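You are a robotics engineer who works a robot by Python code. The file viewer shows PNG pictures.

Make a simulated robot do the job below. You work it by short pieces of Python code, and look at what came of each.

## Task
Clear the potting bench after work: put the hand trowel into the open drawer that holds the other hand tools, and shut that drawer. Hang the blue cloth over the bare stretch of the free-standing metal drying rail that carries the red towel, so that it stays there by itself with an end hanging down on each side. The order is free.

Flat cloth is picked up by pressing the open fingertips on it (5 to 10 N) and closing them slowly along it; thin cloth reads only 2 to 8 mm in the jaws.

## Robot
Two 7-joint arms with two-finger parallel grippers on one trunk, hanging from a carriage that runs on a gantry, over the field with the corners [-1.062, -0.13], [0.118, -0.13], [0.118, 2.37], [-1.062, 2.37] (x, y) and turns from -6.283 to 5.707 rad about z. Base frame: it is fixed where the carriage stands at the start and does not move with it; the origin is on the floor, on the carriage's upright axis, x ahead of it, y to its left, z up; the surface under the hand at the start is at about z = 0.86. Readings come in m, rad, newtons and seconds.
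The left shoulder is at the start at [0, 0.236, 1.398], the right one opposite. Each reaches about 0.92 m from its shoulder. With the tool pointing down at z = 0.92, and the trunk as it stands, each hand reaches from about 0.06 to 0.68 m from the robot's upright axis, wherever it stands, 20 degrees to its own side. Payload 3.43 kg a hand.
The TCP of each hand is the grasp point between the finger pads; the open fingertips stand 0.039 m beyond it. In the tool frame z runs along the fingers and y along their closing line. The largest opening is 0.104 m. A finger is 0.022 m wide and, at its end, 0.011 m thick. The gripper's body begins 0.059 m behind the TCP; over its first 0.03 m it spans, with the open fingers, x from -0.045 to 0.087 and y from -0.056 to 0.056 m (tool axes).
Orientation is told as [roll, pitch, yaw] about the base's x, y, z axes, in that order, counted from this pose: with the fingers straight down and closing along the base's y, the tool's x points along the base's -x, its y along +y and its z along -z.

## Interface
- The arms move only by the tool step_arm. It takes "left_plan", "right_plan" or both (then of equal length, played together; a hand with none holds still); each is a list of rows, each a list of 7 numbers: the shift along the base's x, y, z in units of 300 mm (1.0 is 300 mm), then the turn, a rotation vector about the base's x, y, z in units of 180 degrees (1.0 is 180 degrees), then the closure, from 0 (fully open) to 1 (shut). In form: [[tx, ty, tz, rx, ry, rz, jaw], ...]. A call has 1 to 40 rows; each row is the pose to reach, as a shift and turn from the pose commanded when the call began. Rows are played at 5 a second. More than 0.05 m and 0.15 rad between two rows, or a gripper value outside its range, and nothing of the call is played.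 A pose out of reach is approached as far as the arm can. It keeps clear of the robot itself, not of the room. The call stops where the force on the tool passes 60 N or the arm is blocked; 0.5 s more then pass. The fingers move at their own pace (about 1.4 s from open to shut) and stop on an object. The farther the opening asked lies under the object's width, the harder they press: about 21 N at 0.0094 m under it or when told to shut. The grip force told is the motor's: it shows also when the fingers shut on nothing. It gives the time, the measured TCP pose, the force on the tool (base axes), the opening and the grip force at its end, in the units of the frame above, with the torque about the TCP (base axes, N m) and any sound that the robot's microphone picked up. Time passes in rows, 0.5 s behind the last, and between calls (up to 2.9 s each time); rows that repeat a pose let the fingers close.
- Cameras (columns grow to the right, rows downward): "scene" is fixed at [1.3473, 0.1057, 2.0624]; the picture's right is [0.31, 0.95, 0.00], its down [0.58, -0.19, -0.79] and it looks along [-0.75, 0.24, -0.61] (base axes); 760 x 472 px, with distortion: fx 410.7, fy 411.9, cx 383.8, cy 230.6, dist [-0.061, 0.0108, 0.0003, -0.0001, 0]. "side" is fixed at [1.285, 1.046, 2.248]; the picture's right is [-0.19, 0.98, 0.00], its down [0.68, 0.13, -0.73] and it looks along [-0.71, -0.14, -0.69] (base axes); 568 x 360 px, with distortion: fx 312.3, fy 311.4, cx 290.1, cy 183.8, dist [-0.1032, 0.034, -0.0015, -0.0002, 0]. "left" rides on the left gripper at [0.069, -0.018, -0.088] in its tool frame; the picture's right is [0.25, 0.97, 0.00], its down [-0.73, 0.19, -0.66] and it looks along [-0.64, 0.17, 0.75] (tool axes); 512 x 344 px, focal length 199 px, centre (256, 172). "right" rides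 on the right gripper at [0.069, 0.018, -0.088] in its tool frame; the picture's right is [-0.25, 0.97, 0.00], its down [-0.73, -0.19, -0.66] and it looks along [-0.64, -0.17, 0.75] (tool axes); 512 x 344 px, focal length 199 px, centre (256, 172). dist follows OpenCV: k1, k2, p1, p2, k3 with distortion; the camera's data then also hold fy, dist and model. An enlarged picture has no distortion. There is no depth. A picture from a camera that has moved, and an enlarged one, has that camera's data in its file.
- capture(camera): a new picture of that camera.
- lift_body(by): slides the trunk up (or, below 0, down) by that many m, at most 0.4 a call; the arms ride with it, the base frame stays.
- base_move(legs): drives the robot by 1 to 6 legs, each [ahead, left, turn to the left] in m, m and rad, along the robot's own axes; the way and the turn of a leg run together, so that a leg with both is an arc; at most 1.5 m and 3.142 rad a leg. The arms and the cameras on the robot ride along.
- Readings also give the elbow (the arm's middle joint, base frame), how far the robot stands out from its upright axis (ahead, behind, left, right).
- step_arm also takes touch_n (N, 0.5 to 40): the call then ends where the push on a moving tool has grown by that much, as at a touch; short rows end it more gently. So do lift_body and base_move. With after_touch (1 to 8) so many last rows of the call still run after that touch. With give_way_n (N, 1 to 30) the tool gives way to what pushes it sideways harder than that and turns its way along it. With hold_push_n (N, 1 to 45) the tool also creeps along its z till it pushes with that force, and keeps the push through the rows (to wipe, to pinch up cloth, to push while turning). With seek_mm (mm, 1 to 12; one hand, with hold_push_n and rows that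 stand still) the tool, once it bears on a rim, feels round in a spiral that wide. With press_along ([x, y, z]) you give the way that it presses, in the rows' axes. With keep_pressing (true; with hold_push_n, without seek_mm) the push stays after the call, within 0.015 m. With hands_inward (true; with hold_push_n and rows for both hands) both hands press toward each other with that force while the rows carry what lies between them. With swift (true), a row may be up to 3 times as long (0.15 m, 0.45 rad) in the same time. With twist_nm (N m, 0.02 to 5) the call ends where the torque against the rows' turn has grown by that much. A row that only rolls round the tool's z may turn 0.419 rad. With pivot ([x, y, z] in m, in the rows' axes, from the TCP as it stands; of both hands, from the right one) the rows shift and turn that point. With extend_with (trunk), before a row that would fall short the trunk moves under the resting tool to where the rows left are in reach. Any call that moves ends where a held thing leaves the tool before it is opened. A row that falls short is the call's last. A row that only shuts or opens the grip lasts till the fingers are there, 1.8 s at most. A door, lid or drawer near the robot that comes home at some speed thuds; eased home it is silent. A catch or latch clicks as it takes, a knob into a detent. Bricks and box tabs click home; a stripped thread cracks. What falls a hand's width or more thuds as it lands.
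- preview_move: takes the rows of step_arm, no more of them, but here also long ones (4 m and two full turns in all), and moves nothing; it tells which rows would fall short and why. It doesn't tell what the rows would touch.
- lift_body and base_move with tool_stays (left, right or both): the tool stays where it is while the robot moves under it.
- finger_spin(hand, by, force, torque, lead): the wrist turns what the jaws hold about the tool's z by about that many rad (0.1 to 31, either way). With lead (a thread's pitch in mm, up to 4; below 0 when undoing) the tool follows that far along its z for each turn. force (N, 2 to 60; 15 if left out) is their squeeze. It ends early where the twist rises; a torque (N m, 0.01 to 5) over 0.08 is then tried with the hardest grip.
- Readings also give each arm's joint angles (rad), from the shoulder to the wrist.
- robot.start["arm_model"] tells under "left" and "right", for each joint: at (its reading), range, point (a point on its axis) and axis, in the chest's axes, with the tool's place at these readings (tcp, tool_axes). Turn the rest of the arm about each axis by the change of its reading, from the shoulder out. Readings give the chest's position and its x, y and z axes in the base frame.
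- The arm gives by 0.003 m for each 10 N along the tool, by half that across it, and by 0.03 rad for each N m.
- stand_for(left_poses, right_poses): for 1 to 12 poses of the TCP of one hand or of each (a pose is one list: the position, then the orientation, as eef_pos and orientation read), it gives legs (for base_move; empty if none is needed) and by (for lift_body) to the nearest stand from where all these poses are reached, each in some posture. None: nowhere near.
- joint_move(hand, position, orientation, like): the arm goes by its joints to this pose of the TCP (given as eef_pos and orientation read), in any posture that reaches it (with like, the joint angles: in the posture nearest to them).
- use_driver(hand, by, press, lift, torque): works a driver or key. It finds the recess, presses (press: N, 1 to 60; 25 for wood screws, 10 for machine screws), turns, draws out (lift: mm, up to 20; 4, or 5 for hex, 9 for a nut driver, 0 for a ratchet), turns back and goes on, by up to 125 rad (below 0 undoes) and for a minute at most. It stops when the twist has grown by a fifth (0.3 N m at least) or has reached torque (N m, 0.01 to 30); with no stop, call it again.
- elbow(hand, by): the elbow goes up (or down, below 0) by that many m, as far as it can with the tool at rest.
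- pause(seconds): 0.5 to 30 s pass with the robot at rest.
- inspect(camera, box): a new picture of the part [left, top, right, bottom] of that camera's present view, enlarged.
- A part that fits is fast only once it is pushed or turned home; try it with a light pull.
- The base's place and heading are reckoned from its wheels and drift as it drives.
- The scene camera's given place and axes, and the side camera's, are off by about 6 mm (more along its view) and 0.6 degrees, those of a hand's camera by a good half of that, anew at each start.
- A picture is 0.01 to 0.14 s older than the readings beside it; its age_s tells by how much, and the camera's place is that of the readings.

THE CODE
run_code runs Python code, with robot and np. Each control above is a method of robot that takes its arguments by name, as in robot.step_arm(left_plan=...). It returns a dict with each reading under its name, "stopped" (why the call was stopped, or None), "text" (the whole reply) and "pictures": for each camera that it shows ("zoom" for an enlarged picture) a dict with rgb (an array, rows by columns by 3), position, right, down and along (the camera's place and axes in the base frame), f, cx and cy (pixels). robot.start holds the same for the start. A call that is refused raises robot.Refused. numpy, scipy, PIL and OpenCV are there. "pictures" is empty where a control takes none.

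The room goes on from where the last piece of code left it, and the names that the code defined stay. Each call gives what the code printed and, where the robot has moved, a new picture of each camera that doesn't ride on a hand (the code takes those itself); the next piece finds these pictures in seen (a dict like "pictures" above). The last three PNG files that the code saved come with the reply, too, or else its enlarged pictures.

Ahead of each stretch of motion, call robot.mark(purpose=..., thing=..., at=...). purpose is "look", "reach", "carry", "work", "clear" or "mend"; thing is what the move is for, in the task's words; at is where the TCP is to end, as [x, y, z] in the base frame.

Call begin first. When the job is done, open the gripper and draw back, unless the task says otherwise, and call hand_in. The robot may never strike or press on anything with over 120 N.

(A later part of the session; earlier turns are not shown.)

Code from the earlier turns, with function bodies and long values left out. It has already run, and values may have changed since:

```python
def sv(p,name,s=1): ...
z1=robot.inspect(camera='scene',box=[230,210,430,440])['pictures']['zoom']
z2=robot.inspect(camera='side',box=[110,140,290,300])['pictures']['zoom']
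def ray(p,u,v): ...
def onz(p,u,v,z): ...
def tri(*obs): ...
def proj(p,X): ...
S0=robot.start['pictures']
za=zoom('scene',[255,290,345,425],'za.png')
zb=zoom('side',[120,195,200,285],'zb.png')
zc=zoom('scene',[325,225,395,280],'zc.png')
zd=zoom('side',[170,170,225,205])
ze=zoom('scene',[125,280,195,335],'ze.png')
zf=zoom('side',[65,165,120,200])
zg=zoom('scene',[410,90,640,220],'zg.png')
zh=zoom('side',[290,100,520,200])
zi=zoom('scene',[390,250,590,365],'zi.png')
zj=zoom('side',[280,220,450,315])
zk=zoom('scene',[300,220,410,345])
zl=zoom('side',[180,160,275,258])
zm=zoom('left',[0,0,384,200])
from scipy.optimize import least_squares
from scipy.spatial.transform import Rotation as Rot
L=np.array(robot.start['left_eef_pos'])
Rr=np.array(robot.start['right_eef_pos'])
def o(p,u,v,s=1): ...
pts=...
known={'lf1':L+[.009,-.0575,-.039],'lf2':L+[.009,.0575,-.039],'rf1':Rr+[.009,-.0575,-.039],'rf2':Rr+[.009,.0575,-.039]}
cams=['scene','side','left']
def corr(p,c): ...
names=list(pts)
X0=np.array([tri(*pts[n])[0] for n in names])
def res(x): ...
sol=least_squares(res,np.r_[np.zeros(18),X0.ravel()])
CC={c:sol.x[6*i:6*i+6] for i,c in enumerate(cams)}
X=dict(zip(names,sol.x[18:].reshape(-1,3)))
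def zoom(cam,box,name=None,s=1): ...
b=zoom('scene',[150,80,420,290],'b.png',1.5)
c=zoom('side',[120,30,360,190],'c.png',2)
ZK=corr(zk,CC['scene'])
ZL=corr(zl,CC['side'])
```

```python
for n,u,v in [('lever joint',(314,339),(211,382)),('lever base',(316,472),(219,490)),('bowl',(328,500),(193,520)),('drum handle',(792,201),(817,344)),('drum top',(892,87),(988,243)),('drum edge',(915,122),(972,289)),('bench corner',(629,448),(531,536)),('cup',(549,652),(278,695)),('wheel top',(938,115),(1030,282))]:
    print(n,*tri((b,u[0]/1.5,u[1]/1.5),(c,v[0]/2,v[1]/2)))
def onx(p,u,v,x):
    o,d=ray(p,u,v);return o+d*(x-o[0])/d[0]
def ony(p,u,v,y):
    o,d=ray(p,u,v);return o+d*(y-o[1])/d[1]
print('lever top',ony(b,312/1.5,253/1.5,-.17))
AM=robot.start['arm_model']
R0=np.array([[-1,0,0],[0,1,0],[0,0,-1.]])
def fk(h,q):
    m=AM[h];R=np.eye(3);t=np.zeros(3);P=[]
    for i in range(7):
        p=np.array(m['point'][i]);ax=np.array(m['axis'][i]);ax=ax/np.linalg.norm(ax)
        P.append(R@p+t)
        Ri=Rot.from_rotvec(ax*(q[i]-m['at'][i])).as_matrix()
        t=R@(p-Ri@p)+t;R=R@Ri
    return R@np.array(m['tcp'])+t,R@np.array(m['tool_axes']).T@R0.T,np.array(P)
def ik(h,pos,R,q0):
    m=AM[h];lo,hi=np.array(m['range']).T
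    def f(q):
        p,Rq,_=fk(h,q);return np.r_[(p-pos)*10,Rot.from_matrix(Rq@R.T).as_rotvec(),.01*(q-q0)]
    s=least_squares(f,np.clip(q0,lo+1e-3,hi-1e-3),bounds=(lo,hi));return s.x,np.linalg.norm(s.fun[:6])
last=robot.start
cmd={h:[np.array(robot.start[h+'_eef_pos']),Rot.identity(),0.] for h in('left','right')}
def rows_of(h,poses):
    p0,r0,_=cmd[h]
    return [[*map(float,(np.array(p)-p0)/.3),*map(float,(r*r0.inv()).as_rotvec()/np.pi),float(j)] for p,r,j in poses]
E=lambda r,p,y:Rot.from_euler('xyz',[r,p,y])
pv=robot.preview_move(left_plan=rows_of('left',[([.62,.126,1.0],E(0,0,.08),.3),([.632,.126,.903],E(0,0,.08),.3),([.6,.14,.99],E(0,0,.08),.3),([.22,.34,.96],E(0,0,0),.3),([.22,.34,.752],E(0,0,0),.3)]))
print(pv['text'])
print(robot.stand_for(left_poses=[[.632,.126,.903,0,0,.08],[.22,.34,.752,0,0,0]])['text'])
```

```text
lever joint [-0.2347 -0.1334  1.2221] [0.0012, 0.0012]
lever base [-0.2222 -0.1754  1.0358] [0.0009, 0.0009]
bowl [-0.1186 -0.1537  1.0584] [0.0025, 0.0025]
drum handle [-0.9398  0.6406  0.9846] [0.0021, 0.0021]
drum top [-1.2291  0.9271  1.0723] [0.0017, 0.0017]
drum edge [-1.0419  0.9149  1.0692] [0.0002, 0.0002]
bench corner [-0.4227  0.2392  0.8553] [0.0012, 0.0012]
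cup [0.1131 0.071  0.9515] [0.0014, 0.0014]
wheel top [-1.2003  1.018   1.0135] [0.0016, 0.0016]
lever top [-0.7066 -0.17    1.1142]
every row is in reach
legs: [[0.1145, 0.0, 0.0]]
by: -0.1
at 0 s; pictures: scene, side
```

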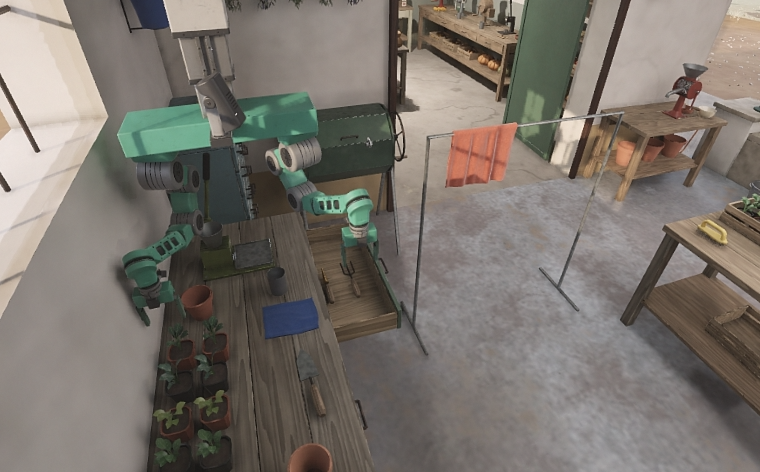

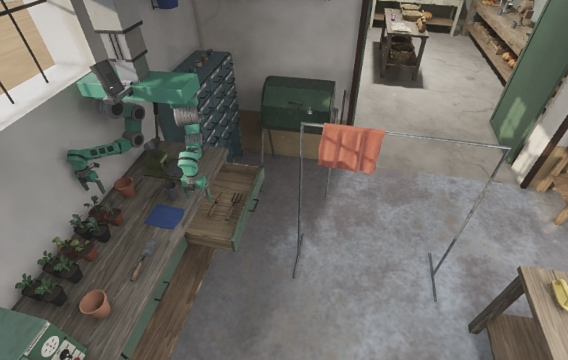

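```python
ch=np.array(robot.start['chest position'])
def chk(h,poses,q=None,ch=ch):
    q=np.array(last[h+'_joint angles']) if q is None else q
    for p,r in poses:
        q,e=ik(h,np.array(p)-ch,r.as_matrix(),q);P=fk(h,q)[2]+ch
        print(np.round(p,3),'err %.3f'%e,np.round(q,2),'j3',np.round(P[2],2),'elb',np.round(P[3],2),'wr',np.round(P[5],2))
    return q
q=chk('left',[([.62,.126,1.0],E(0,0,.08)),([.632,.126,.903],E(0,0,.08)),([.4,.26,.98],E(0,0,.04)),([.22,.34,.96],E(0,0,0)),([.22,.34,.752],E(0,0,0)),([.22,.34,.88],E(0,0,0))])
for x in (0,.1,.2):
  for r in (E(-.5,0,0),E(-.5,.3,0),E(-.3,.3,0)):
    print(x,r.as_euler('xyz'))
    chk('left',[([x,.6,.87],r),([x,.6,.79],r),([x,.45,.79],r),([x,.27,.79],r)],q)
```

```text
[0.62  0.126 1.   ] err 0.000 [-0.18  0.6   0.45  0.61  2.46  2.04  2.71] j3 [0.09 0.22 1.26] elb [0.25 0.19 1.22] wr [0.62 0.13 1.21]
[0.632 0.126 0.903] err 0.000 [-0.17  0.92  0.04  0.39  2.66  1.61  2.91] j3 [0.13 0.21 1.3 ] elb [0.28 0.19 1.24] wr [0.63 0.13 1.12]
[0.4  0.26 0.98] err 0.000 [ 0.06 -0.39  0.75  1.53  2.21  2.43  2.19] j3 [-0.06  0.23  1.25] elb [0.03 0.24 1.11] wr [0.4  0.26 1.19]
[0.22 0.34 0.96] err 0.000 [ 0.44 -0.91  0.65  2.04  2.35  2.23  1.91] j3 [-0.12  0.18  1.3 ] elb [-0.12  0.18  1.13] wr [0.22 0.34 1.17]
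[0.22  0.34  0.752] err 0.000 [ 0.44 -0.65  0.36  1.59  2.69  1.55  2.25] j3 [-0.09  0.19  1.27] elb [-0.1   0.19  1.1 ] wr [0.22 0.34 0.97]
[0.22 0.34 0.88] err 0.000 [ 0.44 -0.85  0.55  1.89  2.51  1.93  2.07] j3 [-0.11  0.18  1.29] elb [-0.12  0.18  1.13] wr [0.22 0.34 1.09]
0 [-0.5  0.   0. ]
[0.   0.6  0.87] err 0.000 [ 1.57 -0.22  0.93  0.74  2.12  2.54  0.55] j3 [0.   0.2  1.24] elb [0.   0.33 1.14] wr [0.   0.7  1.06]
[0.   0.6  0.79] err 0.000 [ 1.57 -0.03  0.64  0.67  2.36  2.21  0.78] j3 [0.   0.23 1.24] elb [0.   0.35 1.12] wr [-0.    0.7   0.98]
[0.   0.45 0.79] err 0.000 [ 1.57 -0.64  0.79  1.16  2.32  2.27  0.75] j3 [0.   0.14 1.27] elb [0.   0.2  1.11] wr [-0.    0.55  0.98]
[0.   0.27 0.79] err 0.000 [ 1.57 -1.15  0.68  1.61  2.48  2.    0.91] j3 [0.   0.09 1.33] elb [0.   0.05 1.17] wr [-0.    0.37  0.98]
0 [-0.5  0.3  0. ]
[0.   0.6  0.87] err 0.000 [ 1.45 -0.21  0.95  0.67  1.91  2.54  0.73] j3 [-0.    0.2   1.24] elb [0.01 0.34 1.15] wr [0.06 0.7  1.05]
[0.   0.6  0.79] err 0.000 [1.45 0.   0.63 0.6  2.14 2.22 0.99] j3 [0.   0.24 1.24] elb [0.01 0.36 1.13] wr [0.06 0.7  0.97]
[0.   0.45 0.79] err 0.000 [ 1.4  -0.62  0.8   1.1   2.12  2.31  0.98] j3 [-0.02  0.14  1.27] elb [-0.    0.21  1.11] wr [0.06 0.55 0.97]
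[0.   0.27 0.79] err 0.000 [ 1.19 -1.11  0.68  1.56  2.36  2.11  1.32] j3 [-0.05  0.1   1.33] elb [-0.07  0.07  1.16] wr [0.06 0.37 0.97]
0 [-0.3  0.3  0. ]
[0.   0.6  0.87] err 0.000 [ 1.43 -0.33  0.83  1.03  2.    2.37  0.83] j3 [-0.01  0.18  1.24] elb [0.01 0.29 1.12] wr [0.06 0.66 1.07]
[0.   0.6  0.79] err 0.000 [ 1.43 -0.18  0.61  0.91  2.19  2.08  1.06] j3 [-0.    0.21  1.24] elb [0.01 0.31 1.11] wr [0.06 0.66 0.99]
[0.   0.45 0.79] err 0.000 [ 1.36 -0.7   0.66  1.37  2.21  2.09  1.13] j3 [-0.02  0.13  1.27] elb [-0.02  0.16  1.11] wr [0.06 0.51 0.99]
[0.   0.27 0.79] err 0.000 [ 1.02 -1.15  0.52  1.76  2.46  1.88  1.59] j3 [-0.08  0.11  1.33] elb [-0.11  0.06  1.18] wr [0.06 0.33 0.99]
0.1 [-0.5  0.   0. ]
[0.1  0.6  0.87] err 0.000 [ 1.36 -0.14  0.81  0.8   2.22  2.56  0.77] j3 [-0.    0.21  1.24] elb [0.02 0.34 1.13] wr [0.1  0.7  1.06]
[0.1  0.6  0.79] err 0.000 [1.36 0.04 0.54 0.7  2.46 2.21 0.99] j3 [0.   0.24 1.24] elb [0.03 0.36 1.12] wr [0.1  0.7  0.98]
[0.1  0.45 0.79] err 0.000 [ 1.27 -0.54  0.67  1.2   2.46  2.28  1.05] j3 [-0.02  0.16  1.26] elb [-0.01  0.21  1.1 ] wr [0.1  0.55 0.98]
[0.1  0.27 0.79] err 0.000 [ 0.94 -0.99  0.56  1.64  2.78  1.98  1.5 ] j3 [-0.08  0.13  1.31] elb [-0.1   0.1   1.15] wr [0.1  0.37 0.98]
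0.1 [-0.5  0.3  0. ]
[0.1  0.6  0.87] err 0.000 [ 1.25 -0.09  0.88  0.61  1.98  2.59  0.9 ] j3 [-0.    0.22  1.24] elb [0.04 0.36 1.15] wr [0.16 0.7  1.05]
[0.1  0.6  0.79] err 0.000 [1.25 0.13 0.53 0.55 2.24 2.24 1.17] j3 [0.01 0.26 1.24] elb [0.05 0.38 1.13] wr [0.16 0.7  0.97]
[0.1  0.45 0.79] err 0.000 [ 1.11 -0.49  0.74  1.05  2.22  2.39  1.2 ] j3 [-0.03  0.17  1.25] elb [0.   0.24 1.11] wr [0.16 0.55 0.97]
[0.1  0.27 0.79] err 0.000 [ 0.72 -0.91  0.64  1.5   2.55  2.21  1.7 ] j3 [-0.1   0.15  1.3 ] elb [-0.1   0.15  1.13] wr [0.16 0.37 0.97]
0.1 [-0.3  0.3  0. ]
[0.1  0.6  0.87] err 0.000 [ 1.21 -0.22  0.79  0.95  2.03  2.45  1.01] j3 [-0.01  0.2   1.24] elb [0.03 0.31 1.12] wr [0.16 0.66 1.07]
[0.1  0.6  0.79] err 0.000 [ 1.21 -0.06  0.55  0.84  2.24  2.13  1.25] j3 [-0.    0.23  1.24] elb [0.04 0.33 1.11] wr [0.16 0.66 0.99]
[0.1  0.45 0.79] err 0.000 [ 1.05 -0.57  0.63  1.29  2.26  2.2   1.36] j3 [-0.04  0.16  1.26] elb [-0.02  0.2   1.1 ] wr [0.16 0.51 0.99]
[0.1  0.27 0.79] err 0.000 [ 0.55 -0.93  0.53  1.66  2.56  2.05  1.94] j3 [-0.11  0.17  1.3 ] elb [-0.14  0.15  1.14] wr [0.16 0.33 0.99]
0.2 [-0.5  0.   0. ]
[0.2  0.6  0.87] err 0.000 [1.17 0.06 0.59 0.83 2.35 2.52 1.01] j3 [0.   0.24 1.24] elb [0.05 0.36 1.13] wr [0.2  0.7  1.06]
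[0.2  0.6  0.79] err 0.000 [1.17 0.25 0.33 0.69 2.59 2.15 1.22] j3 [0.02 0.27 1.24] elb [0.06 0.38 1.13] wr [0.2  0.7  0.98]
[0.2  0.45 0.79] err 0.000 [ 1.01 -0.31  0.47  1.21  2.6   2.25  1.33] j3 [-0.03  0.19  1.24] elb [0.01 0.25 1.09] wr [0.2  0.55 0.98]
[0.2  0.27 0.79] err 0.007 [ 0.6  -0.41 -0.14  1.91  2.86  2.04  1.83] j3 [-0.05  0.2   1.25] elb [-0.1   0.17  1.09] wr [0.2  0.37 0.98]
0.2 [-0.5  0.3  0. ]
[0.2  0.6  0.87] err 0.000 [1.07 0.16 0.64 0.59 2.09 2.59 1.09] j3 [0.01 0.26 1.24] elb [0.08 0.38 1.15] wr [0.26 0.7  1.05]
[0.2  0.6  0.79] err 0.000 [1.07 0.43 0.26 0.49 2.38 2.18 1.38] j3 [0.03 0.3  1.25] elb [0.1  0.41 1.15] wr [0.26 0.7  0.97]
[0.2  0.45 0.79] err 0.000 [ 0.89 -0.21  0.52  1.02  2.31  2.43  1.4 ] j3 [-0.02  0.21  1.24] elb [0.03 0.28 1.1 ] wr [0.26 0.55 0.97]
[0.2  0.27 0.79] err 0.000 [ 0.49 -0.57  0.47  1.43  2.63  2.28  1.9 ] j3 [-0.08  0.19  1.26] elb [-0.06  0.2   1.1 ] wr [0.26 0.37 0.97]
0.2 [-0.3  0.3  0. ]
[0.2  0.6  0.87] err 0.000 [1.02 0.   0.64 0.86 2.09 2.47 1.19] j3 [0.   0.24 1.24] elb [0.07 0.34 1.13] wr [0.26 0.66 1.07]
[0.2  0.6  0.79] err 0.000 [1.02 0.18 0.39 0.73 2.33 2.12 1.44] j3 [0.02 0.26 1.24] elb [0.08 0.36 1.12] wr [0.26 0.66 0.99]
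[0.2  0.45 0.79] err 0.000 [ 0.82 -0.32  0.52  1.18  2.32  2.27  1.55] j3 [-0.03  0.2   1.24] elb [0.01 0.25 1.09] wr [0.26 0.51 0.99]
[0.2  0.27 0.79] err 0.000 [ 0.36 -0.62  0.47  1.51  2.57  2.16  2.07] j3 [-0.09  0.2   1.27] elb [-0.08  0.21  1.1 ] wr [0.26 0.33 0.99]
at 0 s; pictures: none, as the robot has not moved
```

```python
from scipy.interpolate import PchipInterpolator
def path(h,wps,step=.04,rstep=.11,nmin=3):
    p0,r0,j0=cmd[h]
    W=np.array([np.r_[p0,0,0,0,j0]]+[np.r_[p,(r*r0.inv()).as_rotvec(),j] for p,r,j in wps])
    d=np.maximum(np.linalg.norm(np.diff(W[:,:3],axis=0),axis=1)/step,np.linalg.norm(np.diff(W[:,3:6],axis=0),axis=1)/rstep)
    s=np.r_[0,np.cumsum(np.maximum(d,1e-3))];f=PchipInterpolator(s,W)
    n=max(nmin,int(np.ceil(s[-1]+1.5)))
    v=np.ones(n);v[0]=.5;v[-1]=.35
    if n>3: v[-2]=.75;v[1]=.9
    ss=np.cumsum(v)/v.sum()*s[-1]
    return [(w[:3],Rot.from_rotvec(w[3:6])*r0,float(np.clip(w[6],0,1))) for w in f(ss)]
def show(r,h='left'):
    print({k:r[k] for k in r if k in('t','stopped','chest position','robot x, y, heading') or (k.startswith(h))})
    extra=[l for l in r['text'].split('\n') if not any(l.startswith(s) for s in('left_','right_','t:','trunk','robot x','stands','chest'))]
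    if extra: print(extra)
def play(h,poses,**kw):
    global last
    r=robot.step_arm(**{h+'_plan':rows_of(h,poses)},**kw);last=r
    if r['stopped'] or 'hold_push_n' in kw or 'give_way_n' in kw:
        cmd[h]=[np.array(r[h+'_eef_pos']),Rot.from_euler('xyz',r[h+'_orientation']),poses[-1][2]]
    else: cmd[h]=[np.array(poses[-1][0],float),poses[-1][1],poses[-1][2]]
    show(r,h);return r
def go(h,wps,step=.04,rstep=.11,nmin=3,**kw): return play(h,path(h,wps,step,rstep,nmin),**kw)
def cap(h,name=None,s=2):
    p=robot.capture(camera=h)['pictures'][h]
    if name: sv(p,name,s)
    return p
robot.mark(purpose='reach',thing='hand trowel',at=[.632,.126,.903])
r=go('left',[([.52,.19,1.05],E(0,0,.05),.2),([.63,.126,.975],E(0,0,.08),.3)])
h1=cap('left','h1.png')
for n in('ttip','tb1','tb2','thead','tend'): print(n,2*proj(h1,X[n]))
print(r['right_elbow'],r['right_eef_pos'])
```

```text
{'stopped': None, 't': 3.1, 'left_eef_pos': [0.631, 0.1243, 0.9765], 'left_orientation': [0.002, 0.002, 0.083], 'left_force': [-0.3, 0.3, 0.0], 'left_moment': [0.0, -0.04, 0.01], 'left_gripper_width': 0.0741, 'left_gripper_force': 0.0, 'left_joint angles': [-0.176, 0.703, 0.37, 0.494, 2.525, 1.908, 2.786], 'left_elbow': [0.263, 0.1921, 1.2286], "left joints allow a turn about the tool's z of": [5.76, -0.175], 'robot x, y, heading': [0.0002, 0.0008, 0.002], 'chest position': [-0.0, 0.0, 1.3973]}
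["left joints allow a turn about the tool's z of: [5.76, -0.175]"]
ttip [ 822.6256 -970.839 ]
tb1 [481.955  -34.6502]
tb2 [640.037   15.0573]
thead [536.9072 123.7256]
tend [483.5298 313.3172]
[-0.0571, -0.2194, 1.1444] [0.2929, -0.3102, 1.0441]
at 3 s; pictures: scene, side, h1.png
```

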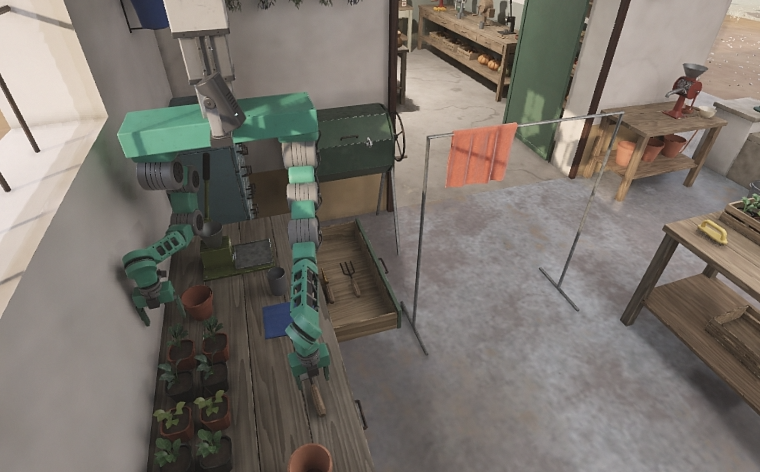

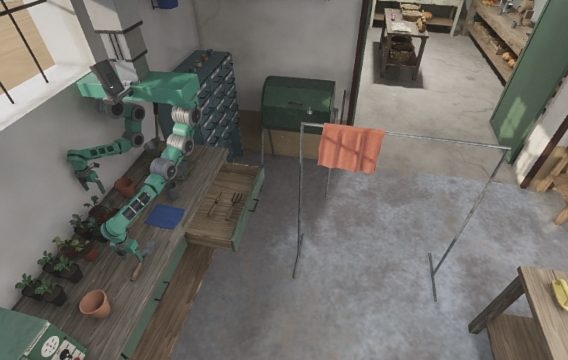

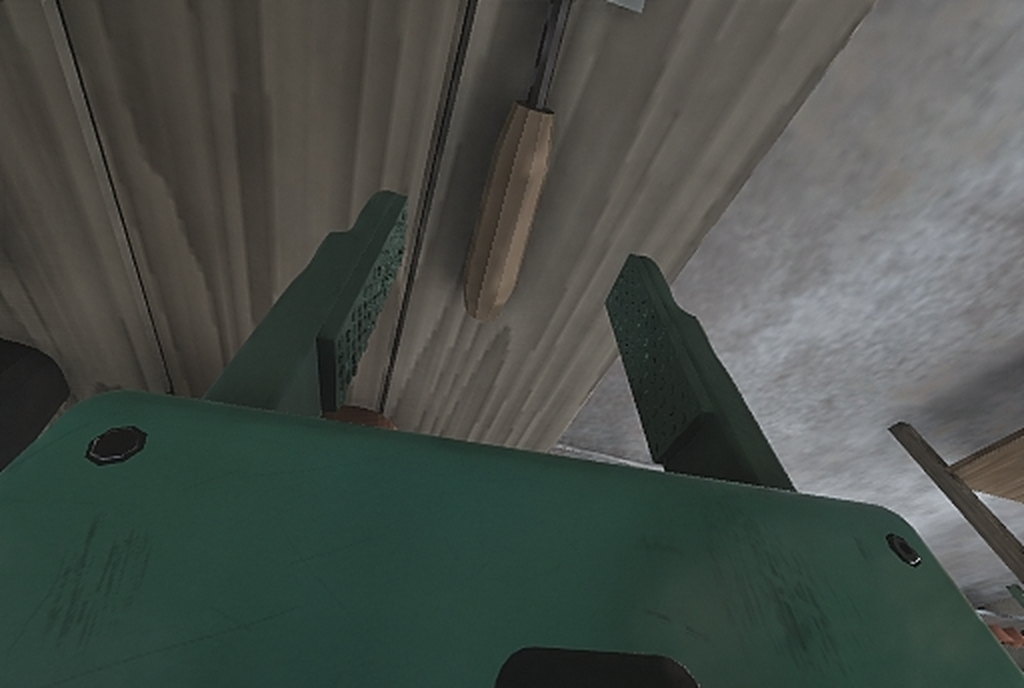

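```python
ZA=corr(za,CC['scene']);ZB=corr(zb,CC['side'])
A,e=tri((h1,267,54),(ZA,427,330),(ZB,209,261));B,e2=tri((h1,241.5,157),(ZA,459,436),(ZB,171,337));print(A,e,B,e2)
print(tri((h1,320.5,6),(ZA,447,292),(ZB,249,241)))
gx=.631;gy=A[1]+(B[1]-A[1])*(gx-A[0])/(B[0]-A[0]);print(gy)
r=go('left',[([gx,gy,.903],E(0,0,.08),.3)],step=.025)
if not r['stopped'] and abs(r['left_force'][2])<8:
    r=play('left',[(cmd['left'][0],cmd['left'][1],1.)])
h2=cap('left','h2.png')
```

```text
[0.5935 0.1213 0.8741] [0.0014, 0.0019, 0.0018] [0.7026 0.1315 0.8725] [0.0002, 0.0001, 0.0002]
(array([0.5505, 0.1489, 0.8621]), [0.0004, 0.0005, 0.0004])
0.12481869149832947
{'stopped': None, 't': 4.6, 'left_eef_pos': [0.6328, 0.1224, 0.9042], 'left_orientation': [0.002, 0.0, 0.084], 'left_force': [0.3, 0.2, -0.3], 'left_moment': [-0.02, 0.01, 0.04], 'left_gripper_width': 0.0741, 'left_gripper_force': 0.1, 'left_joint angles': [-0.176, 0.927, 0.052, 0.36, 2.665, 1.599, 2.927], 'left_elbow': [0.2774, 0.188, 1.2426], "left joints allow a turn about the tool's z of": [5.934, 0.0], 'robot x, y, heading': [0.0002, 0.0008, 0.002], 'chest position': [0.0002, 0.0, 1.3973]}
["left joints allow a turn about the tool's z of: [5.934, 0.0]"]
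{'stopped': None, 't': 5.9, 'left_eef_pos': [0.6329, 0.1224, 0.9043], 'left_orientation': [0.002, -0.002, 0.083], 'left_force': [1.0, -0.8, 0.8], 'left_mean force': [0.19, -0.05, 0.11], 'left_moment': [0.01, 0.01, 0.0], 'left_gripper_width': 0.0238, 'left_gripper_force': 20.3, 'left_joint angles': [-0.176, 0.923, 0.056, 0.361, 2.665, 1.599, 2.927], 'left_elbow': [0.2752, 0.186, 1.2411], "left joints allow a turn about the tool's z of": [5.934, 0.0], 'robot x, y, heading': [0.0002, 0.0008, 0.002], 'chest position': [-0.0002, 0.0006, 1.3989]}
["left joints allow a turn about the tool's z of: [5.934, 0.0]"]
at 6 s; pictures: scene, side, h2.png
```

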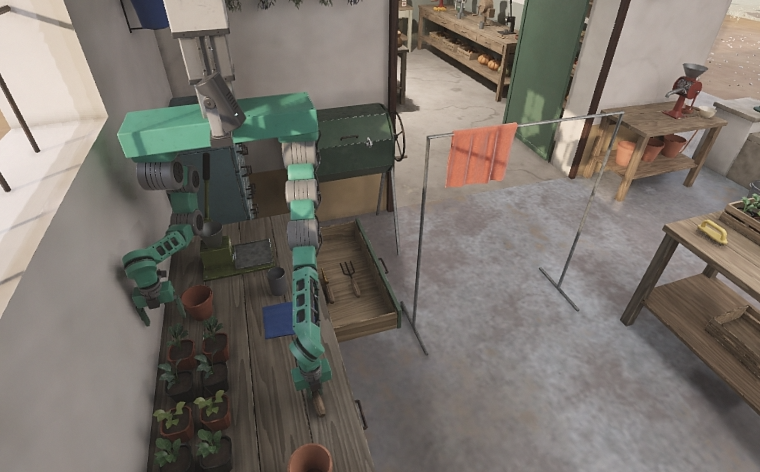

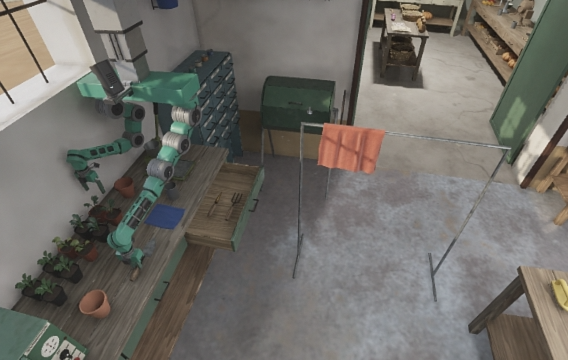

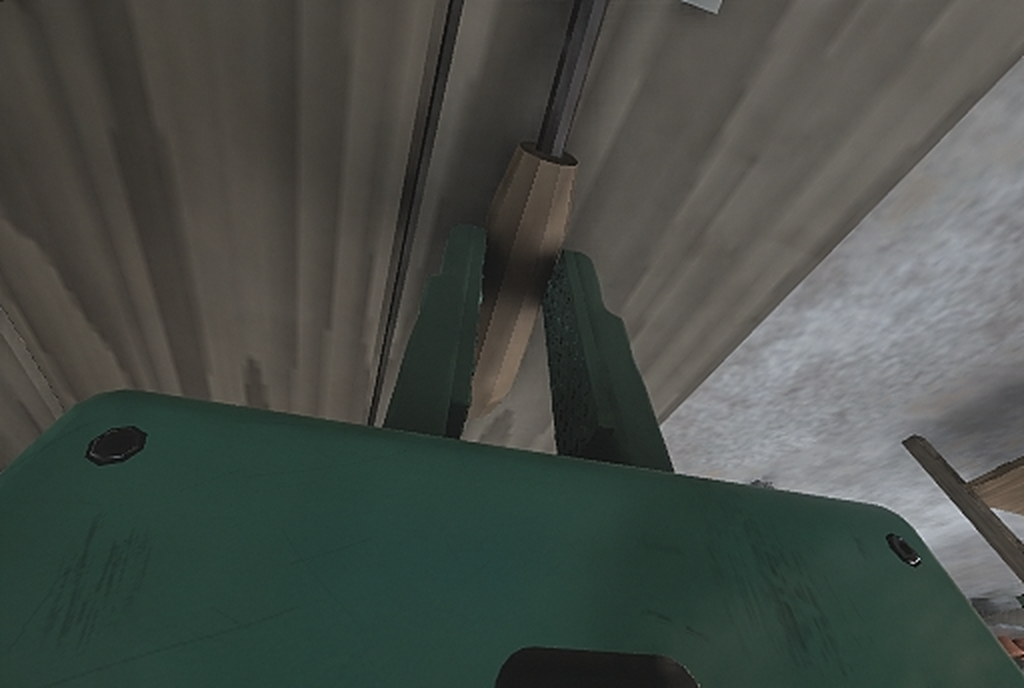

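```python
robot.mark(purpose='carry',thing='hand trowel',at=[.205,.34,.755])
r=go('left',[([.615,.135,.965],E(0,0,.08),1),([.45,.28,.985],E(0,0,.03),1),([.25,.34,.95],E(0,0,0),1),([.205,.34,.865],E(0,0,0),1)],step=.035)
h3=cap('left','h3.png')
a=zoom('scene',[300,220,410,345],'a.png',1.5)
b=zoom('side',[180,160,275,258],'b.png',2)
```

```text
{'stopped': 'stopped in row 19 (left hand): the held thing left the tool; the commanded pose is now the measured one', 't': 10.0, 'left_eef_pos': [0.2081, 0.3402, 0.8658], 'left_orientation': [0.001, 0.004, -0.003], 'left_force': [0.5, -0.4, -0.6], 'left_moment': [0.0, -0.01, 0.0], 'left_gripper_width': 0.0, 'left_gripper_force': 20.6, 'left_joint angles': [0.461, -0.92, 0.609, 1.845, 2.546, 1.864, 2.087], 'left_elbow': [-0.1278, 0.1731, 1.1295], "left joints allow a turn about the tool's z of": [5.061, -0.873], 'robot x, y, heading': [0.0002, 0.0008, 0.002], 'chest position': [0.0004, 0.0003, 1.3954]}
["left joints allow a turn about the tool's z of: [5.061, -0.873]", 'stopped in row 19 (left hand): the held thing left the tool; the commanded pose is now the measured one']
at 10 s; pictures: scene, side, h3.png, a.png, b.png
```

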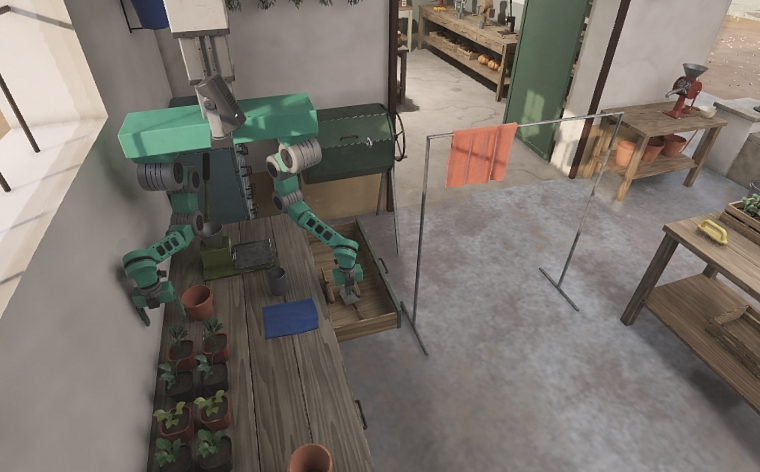

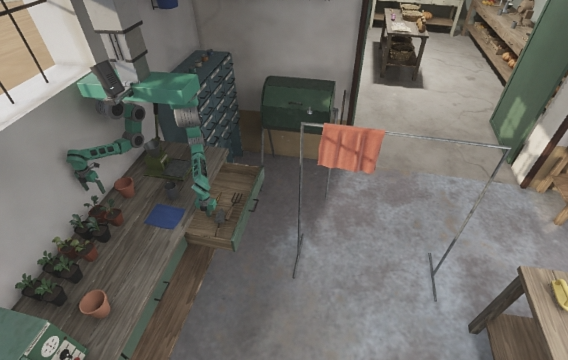

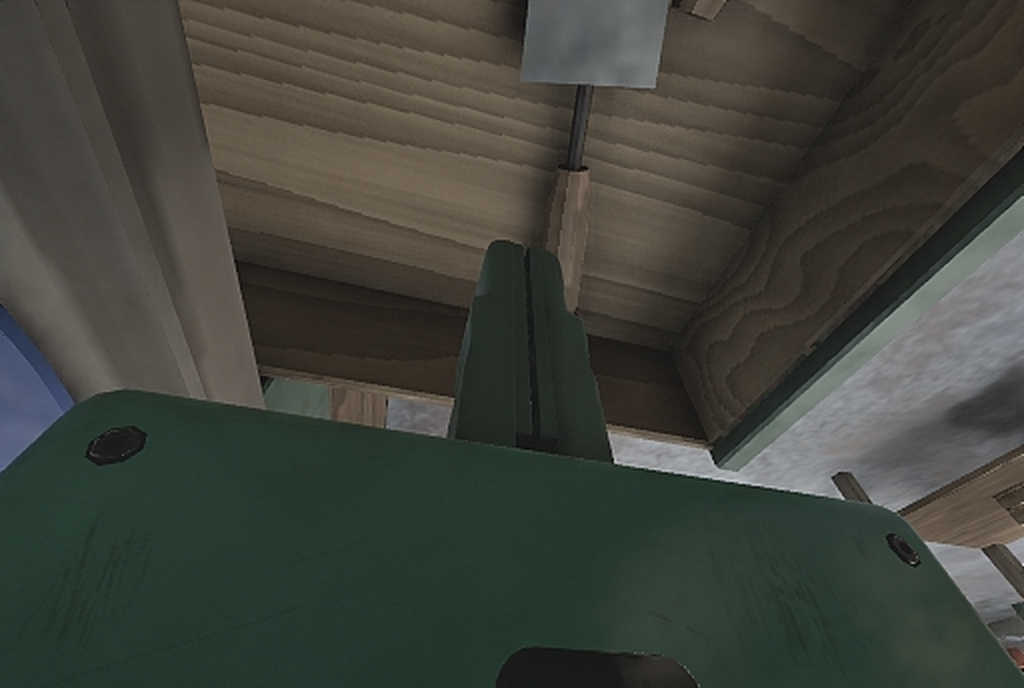

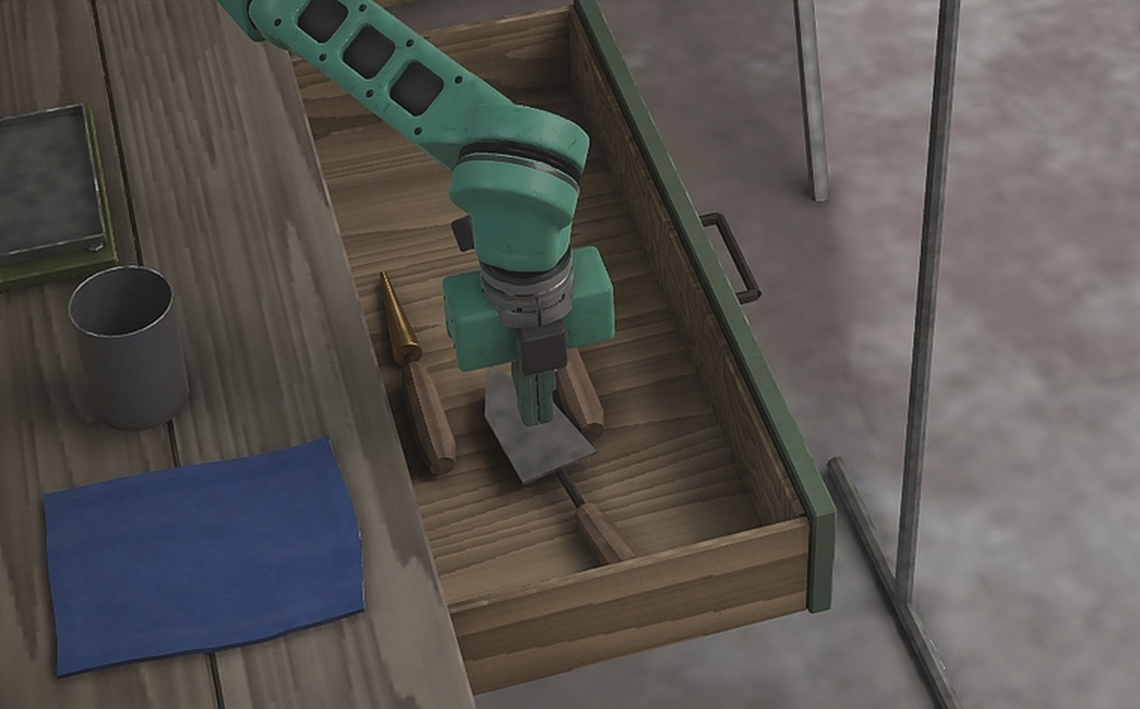

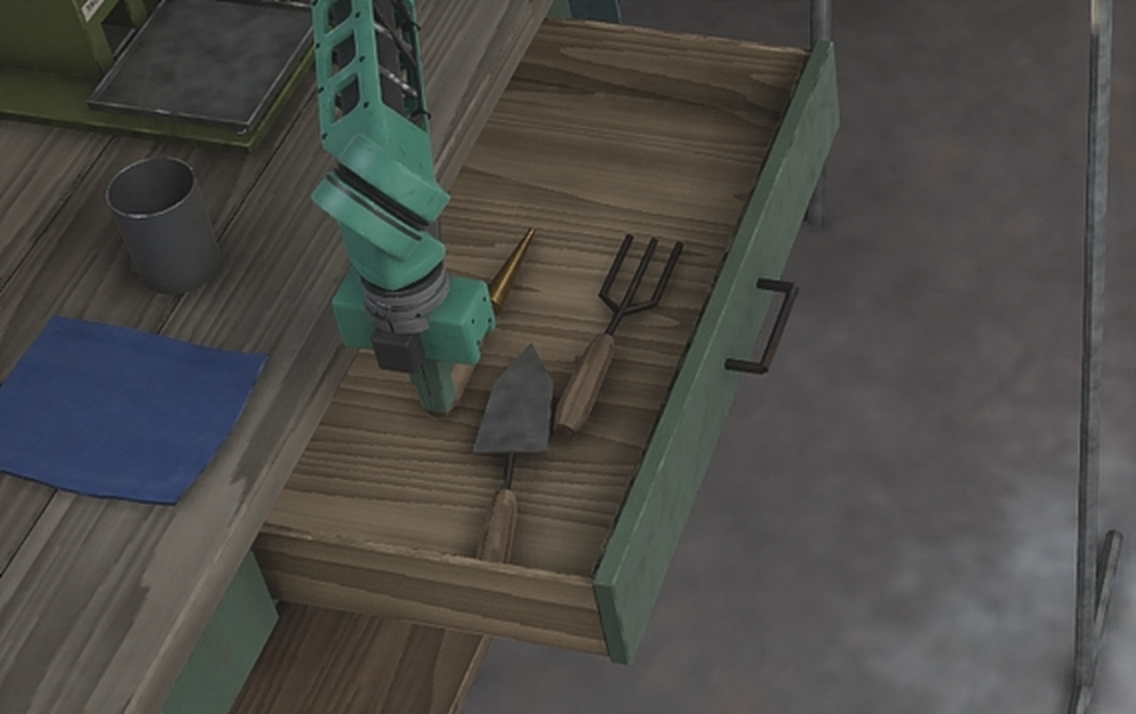

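```python
print('blade1',tri((a,524/1.5,483/1.5),(b,473/2,451/2),(h3,522/2,80/2)))
print('blade2',tri((a,595/1.5,449/1.5),(b,547/2,452/2),(h3,656/2,87/2)))
print('head',tri((a,584/1.5,508/1.5),(b,508/2,493/2),(h3,573/2,171/2)))
print('tip',tri((a,487/1.5,363/1.5),(b,531/2,345/2)))
c=zoom('scene',[330,380,400,445],'c.png',1)
d=zoom('side',[135,235,200,320],'d.png',2)
```

```text
blade1 (array([0.1646, 0.3342, 0.7321]), [0.0013, 0.0018, 0.0012])
blade2 (array([0.151 , 0.3958, 0.7327]), [0.0019, 0.0025, 0.0007])
head (array([0.1973, 0.3742, 0.7245]), [0.0004, 0.0011, 0.001])
tip (array([0.0364, 0.3379, 0.7341]), [0.0027, 0.0027])
at 10 s; pictures: c.png, d.png
```

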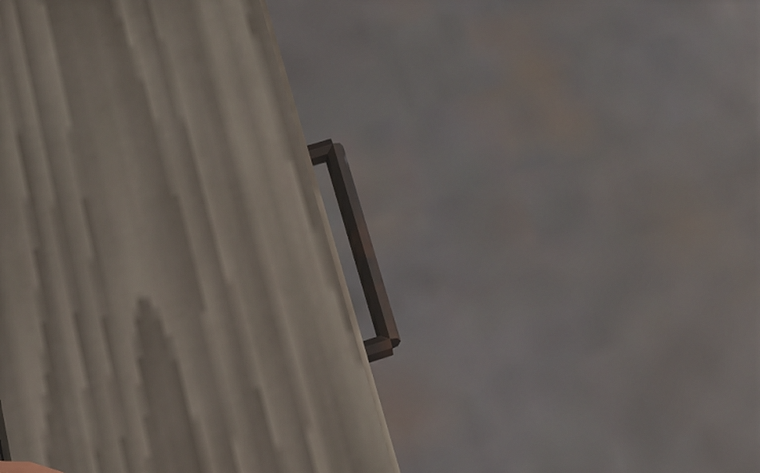

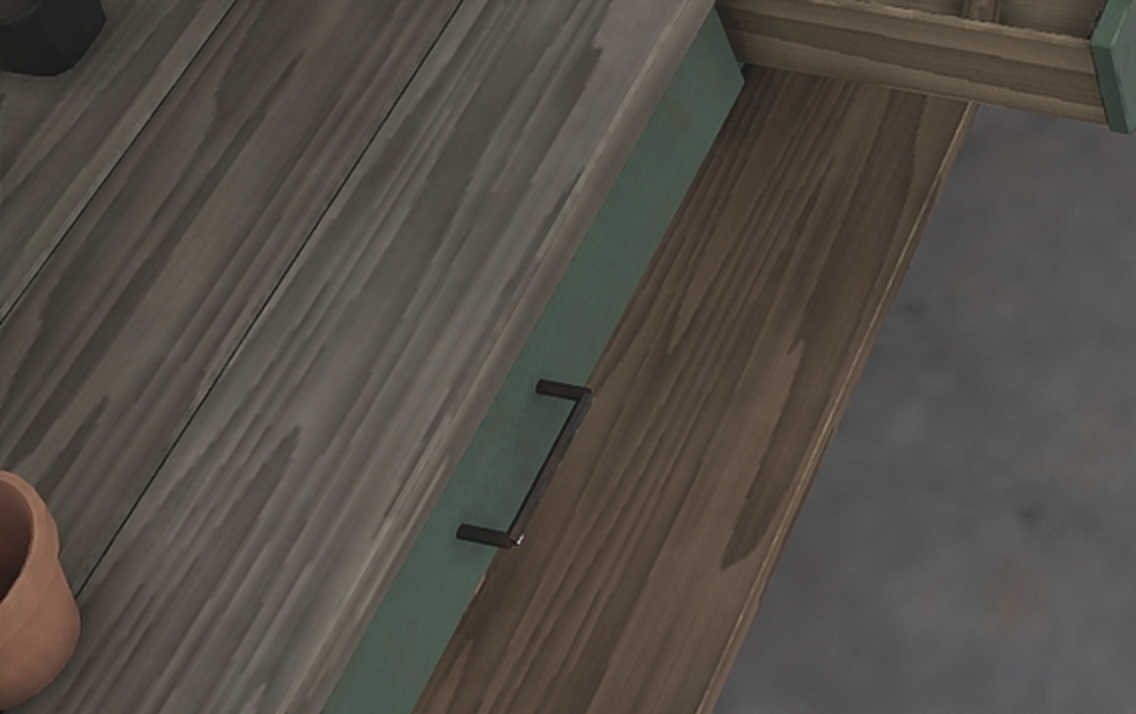

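```python
ZM=corr(zm,CC['left'])
print(tri((c,335,149),(d,587/2,394/2),(ZM,511/2,425/2)),tri((c,391,343),(d,513/2,540/2),(ZM,503/2,487/2)))
RP=E(-.45,.4,0)
dz=RP.apply([0,0,-1]);dy=RP.apply([0,1,0]);print(dz,dy)
def tcp_for(ybar,x=.012):
    # finger's side face meets the bar 16 mm behind the fingertip
    return np.array([x,ybar,.76])+dy*(.011+.005)-dz*(.039-.016)
print(tcp_for(.561),tcp_for(.266))
P0=tcp_for(.59)
wp=[([.16,.45,.90],E(-.15,.13,0),1),([.07,.59,.875],E(-.36,.32,0),1),(P0,RP,1)]
chk('left',[(p,r) for p,r,_ in wp]+[(tcp_for(y),RP) for y in(.5,.4,.3,.255)])
pp=path('left',wp)
for p,r_,j in pp: print(p+r_.apply([0,0,-.039]))
print(robot.preview_move(left_plan=rows_of('left',wp+[(tcp_for(.255),RP,1)]))['text'])
```

```text
(array([0.6233, 0.2617, 0.7581]), [0.0013, 0.001, 0.0007]) (array([0.7222, 0.2601, 0.7568]), [0.0025, 0.0013, 0.0037])
[-0.3507 -0.435  -0.8294] [-0.1694  0.9004 -0.4006]
[0.0174 0.5854 0.7727] [0.0174 0.2904 0.7727]
[0.16 0.45 0.9 ] err 0.000 [ 0.92 -0.82  0.9   1.54  2.29  2.29  1.39] j3 [-0.07  0.14  1.29] elb [-0.04  0.18  1.13] wr [0.19 0.48 1.11]
[0.07  0.59  0.875] err 0.000 [ 1.27 -0.3   0.92  0.86  1.97  2.5   0.92] j3 [-0.01  0.19  1.24] elb [0.02 0.31 1.13] wr [0.13 0.67 1.07]
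[0.017 0.614 0.773] err 0.000 [1.38 0.14 0.47 0.58 2.14 2.13 1.16] j3 [0.   0.26 1.24] elb [0.03 0.38 1.13] wr [0.09 0.71 0.95]
[0.017 0.524 0.773] err 0.000 [ 1.33 -0.29  0.65  0.88  2.09  2.24  1.11] j3 [-0.01  0.19  1.24] elb [0.01 0.28 1.11] wr [0.09 0.62 0.95]
[0.017 0.424 0.773] err 0.000 [ 1.25 -0.63  0.7   1.17  2.13  2.26  1.18] j3 [-0.03  0.15  1.27] elb [-0.01  0.19  1.11] wr [0.09 0.52 0.95]
[0.017 0.324 0.773] err 0.000 [ 1.1  -0.9   0.65  1.42  2.26  2.19  1.38] j3 [-0.06  0.12  1.3 ] elb [-0.06  0.12  1.13] wr [0.09 0.42 0.95]
[0.017 0.279 0.773] err 0.000 [ 0.98 -0.99  0.61  1.51  2.36  2.14  1.53] j3 [-0.08  0.12  1.31] elb [-0.09  0.1   1.14] wr [0.09 0.37 0.95]
[0.2007 0.3569 0.8354]
[0.1866 0.3866 0.8488]
[0.1695 0.419  0.8588]
[0.1509 0.4511 0.8618]
[0.1294 0.4868 0.8602]
[0.1058 0.5233 0.8561]
[0.0822 0.5548 0.8496]
[0.0604 0.5752 0.8412]
[0.0409 0.586  0.8229]
[0.0226 0.5942 0.7882]
[0.0095 0.5973 0.756 ]
[0.0037 0.5974 0.7403]
every row is in reach
at 10 s; pictures: scene, side
```

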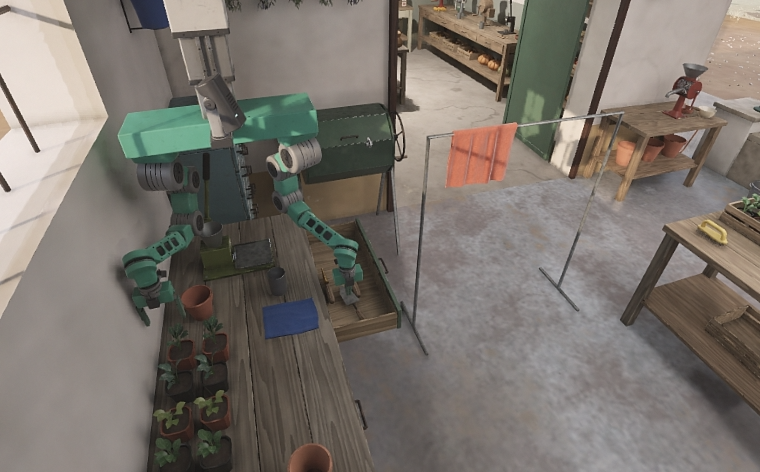

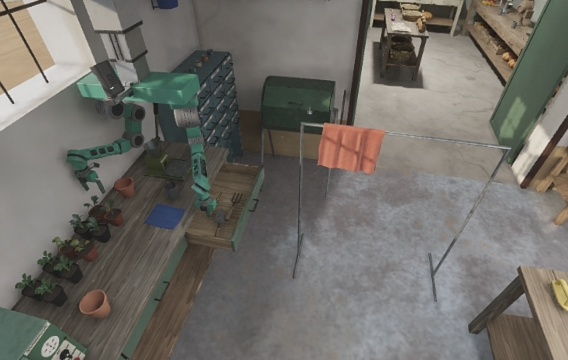

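```python
P0=tcp_for(.585)
wp[-1]=(P0,RP,1)
robot.mark(purpose='reach',thing='drawer',at=P0.tolist())
r=go('left',wp)
h4=cap('left','h4.png')
print([2*proj(h4,X[n]) for n in('dh1','dh2')])
a=zoom('scene',[355,240,415,290],'a.png',1)
b=zoom('side',[230,185,285,225],'b.png',1.5)
```

```text
{'stopped': None, 't': 13.3, 'left_eef_pos': [0.0163, 0.6106, 0.7727], 'left_orientation': [-0.446, 0.402, 0.007], 'left_force': [-0.2, -0.9, 0.3], 'left_moment': [0.0, -0.02, 0.0], 'left_gripper_width': 0.0, 'left_gripper_force': 20.7, 'left_joint angles': [1.377, 0.115, 0.445, 0.653, 2.119, 2.169, 1.131], 'left_elbow': [0.0256, 0.3673, 1.1156], "left joints allow a turn about the tool's z of": [4.189, -1.92], 'robot x, y, heading': [0.0002, 0.0008, 0.002], 'chest position': [0.0004, 0.0004, 1.3954]}
["left joints allow a turn about the tool's z of: [4.189, -1.92]"]
[array([462.4152,  40.4569]), array([369.2416, 342.1659])]
at 13 s; pictures: scene, side, h4.png, a.png, b.png
```

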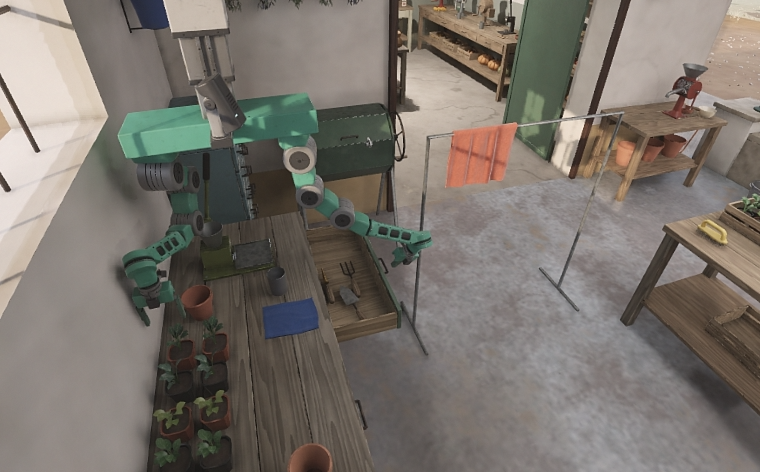

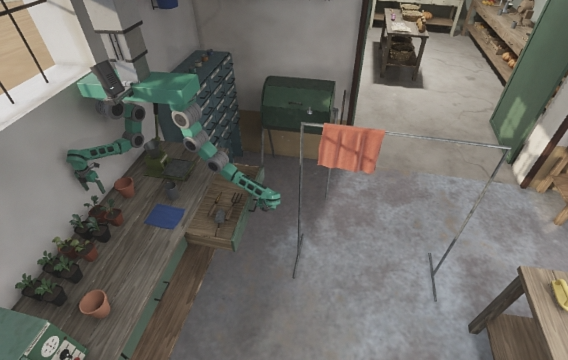

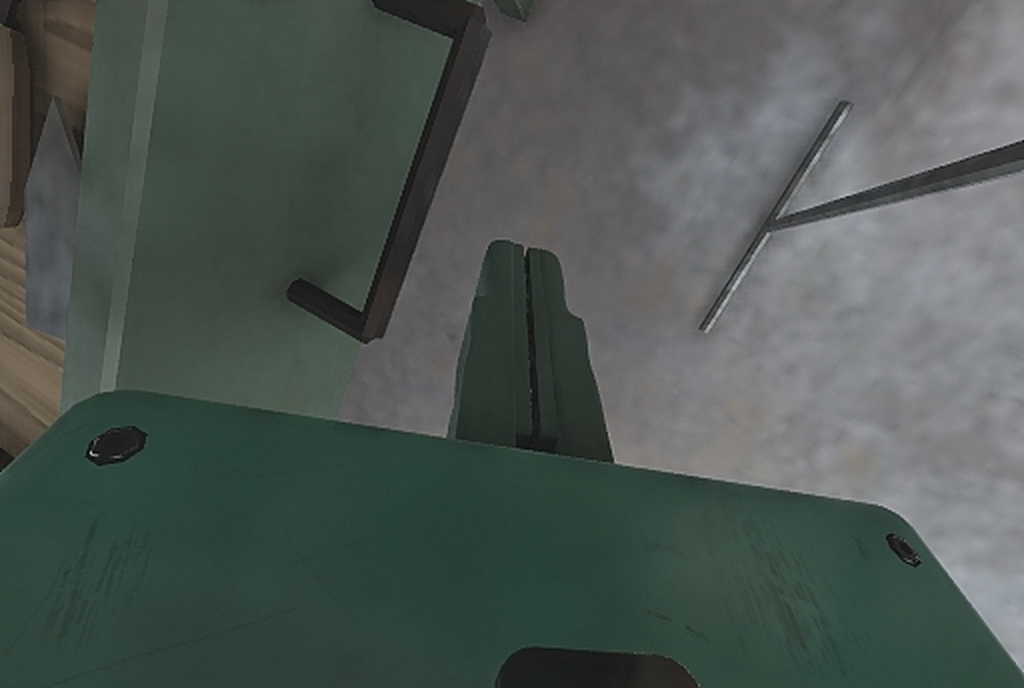

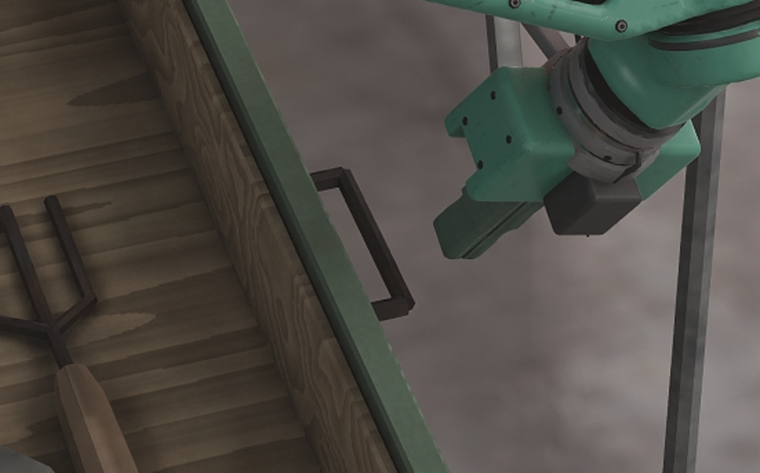

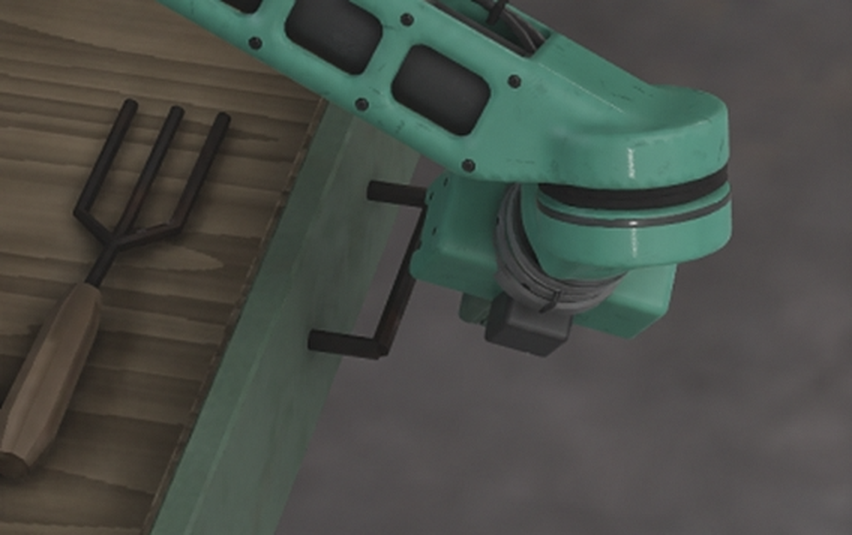

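```python
print(tri((h4,472/2,22/2),(a,343,178)),tri((h4,371/2,326/2),(a,405,305),(b,381/1.5,346/1.5)))
robot.mark(purpose='work',thing='drawer',at=tcp_for(.261).tolist())
ys=[.578,.57,.562,.554,.544,.53]+list(np.linspace(.513,.31,12))+[.297,.288,.283]
r=play('left',[(tcp_for(y),RP,1) for y in ys])
h5=cap('left','h5.png')
b=zoom('side',[185,165,250,235],'b.png',1.5)
```

```text
(array([-0.0554,  0.5612,  0.7577]), [0.0021, 0.0021]) (array([0.0429, 0.5611, 0.7563]), [0.0021, 0.0021, 0.0001])
{'stopped': None, 't': 17.9, 'left_eef_pos': [0.0172, 0.3146, 0.7763], 'left_orientation': [-0.433, 0.401, 0.008], 'left_force': [-0.8, 10.3, 2.4], 'left_moment': [0.11, -0.03, 0.01], 'left_gripper_width': 0.0, 'left_gripper_force': 20.8, 'left_joint angles': [1.063, -0.902, 0.579, 1.501, 2.274, 2.182, 1.422], 'left_elbow': [-0.0697, 0.1103, 1.132], "left joints allow a turn about the tool's z of": [4.538, -1.571], 'robot x, y, heading': [0.0002, 0.0008, 0.002], 'chest position': [-0.0, 0.0016, 1.3985]}
["left joints allow a turn about the tool's z of: [4.538, -1.571]"]
at 18 s; pictures: scene, side, h5.png, b.png
```

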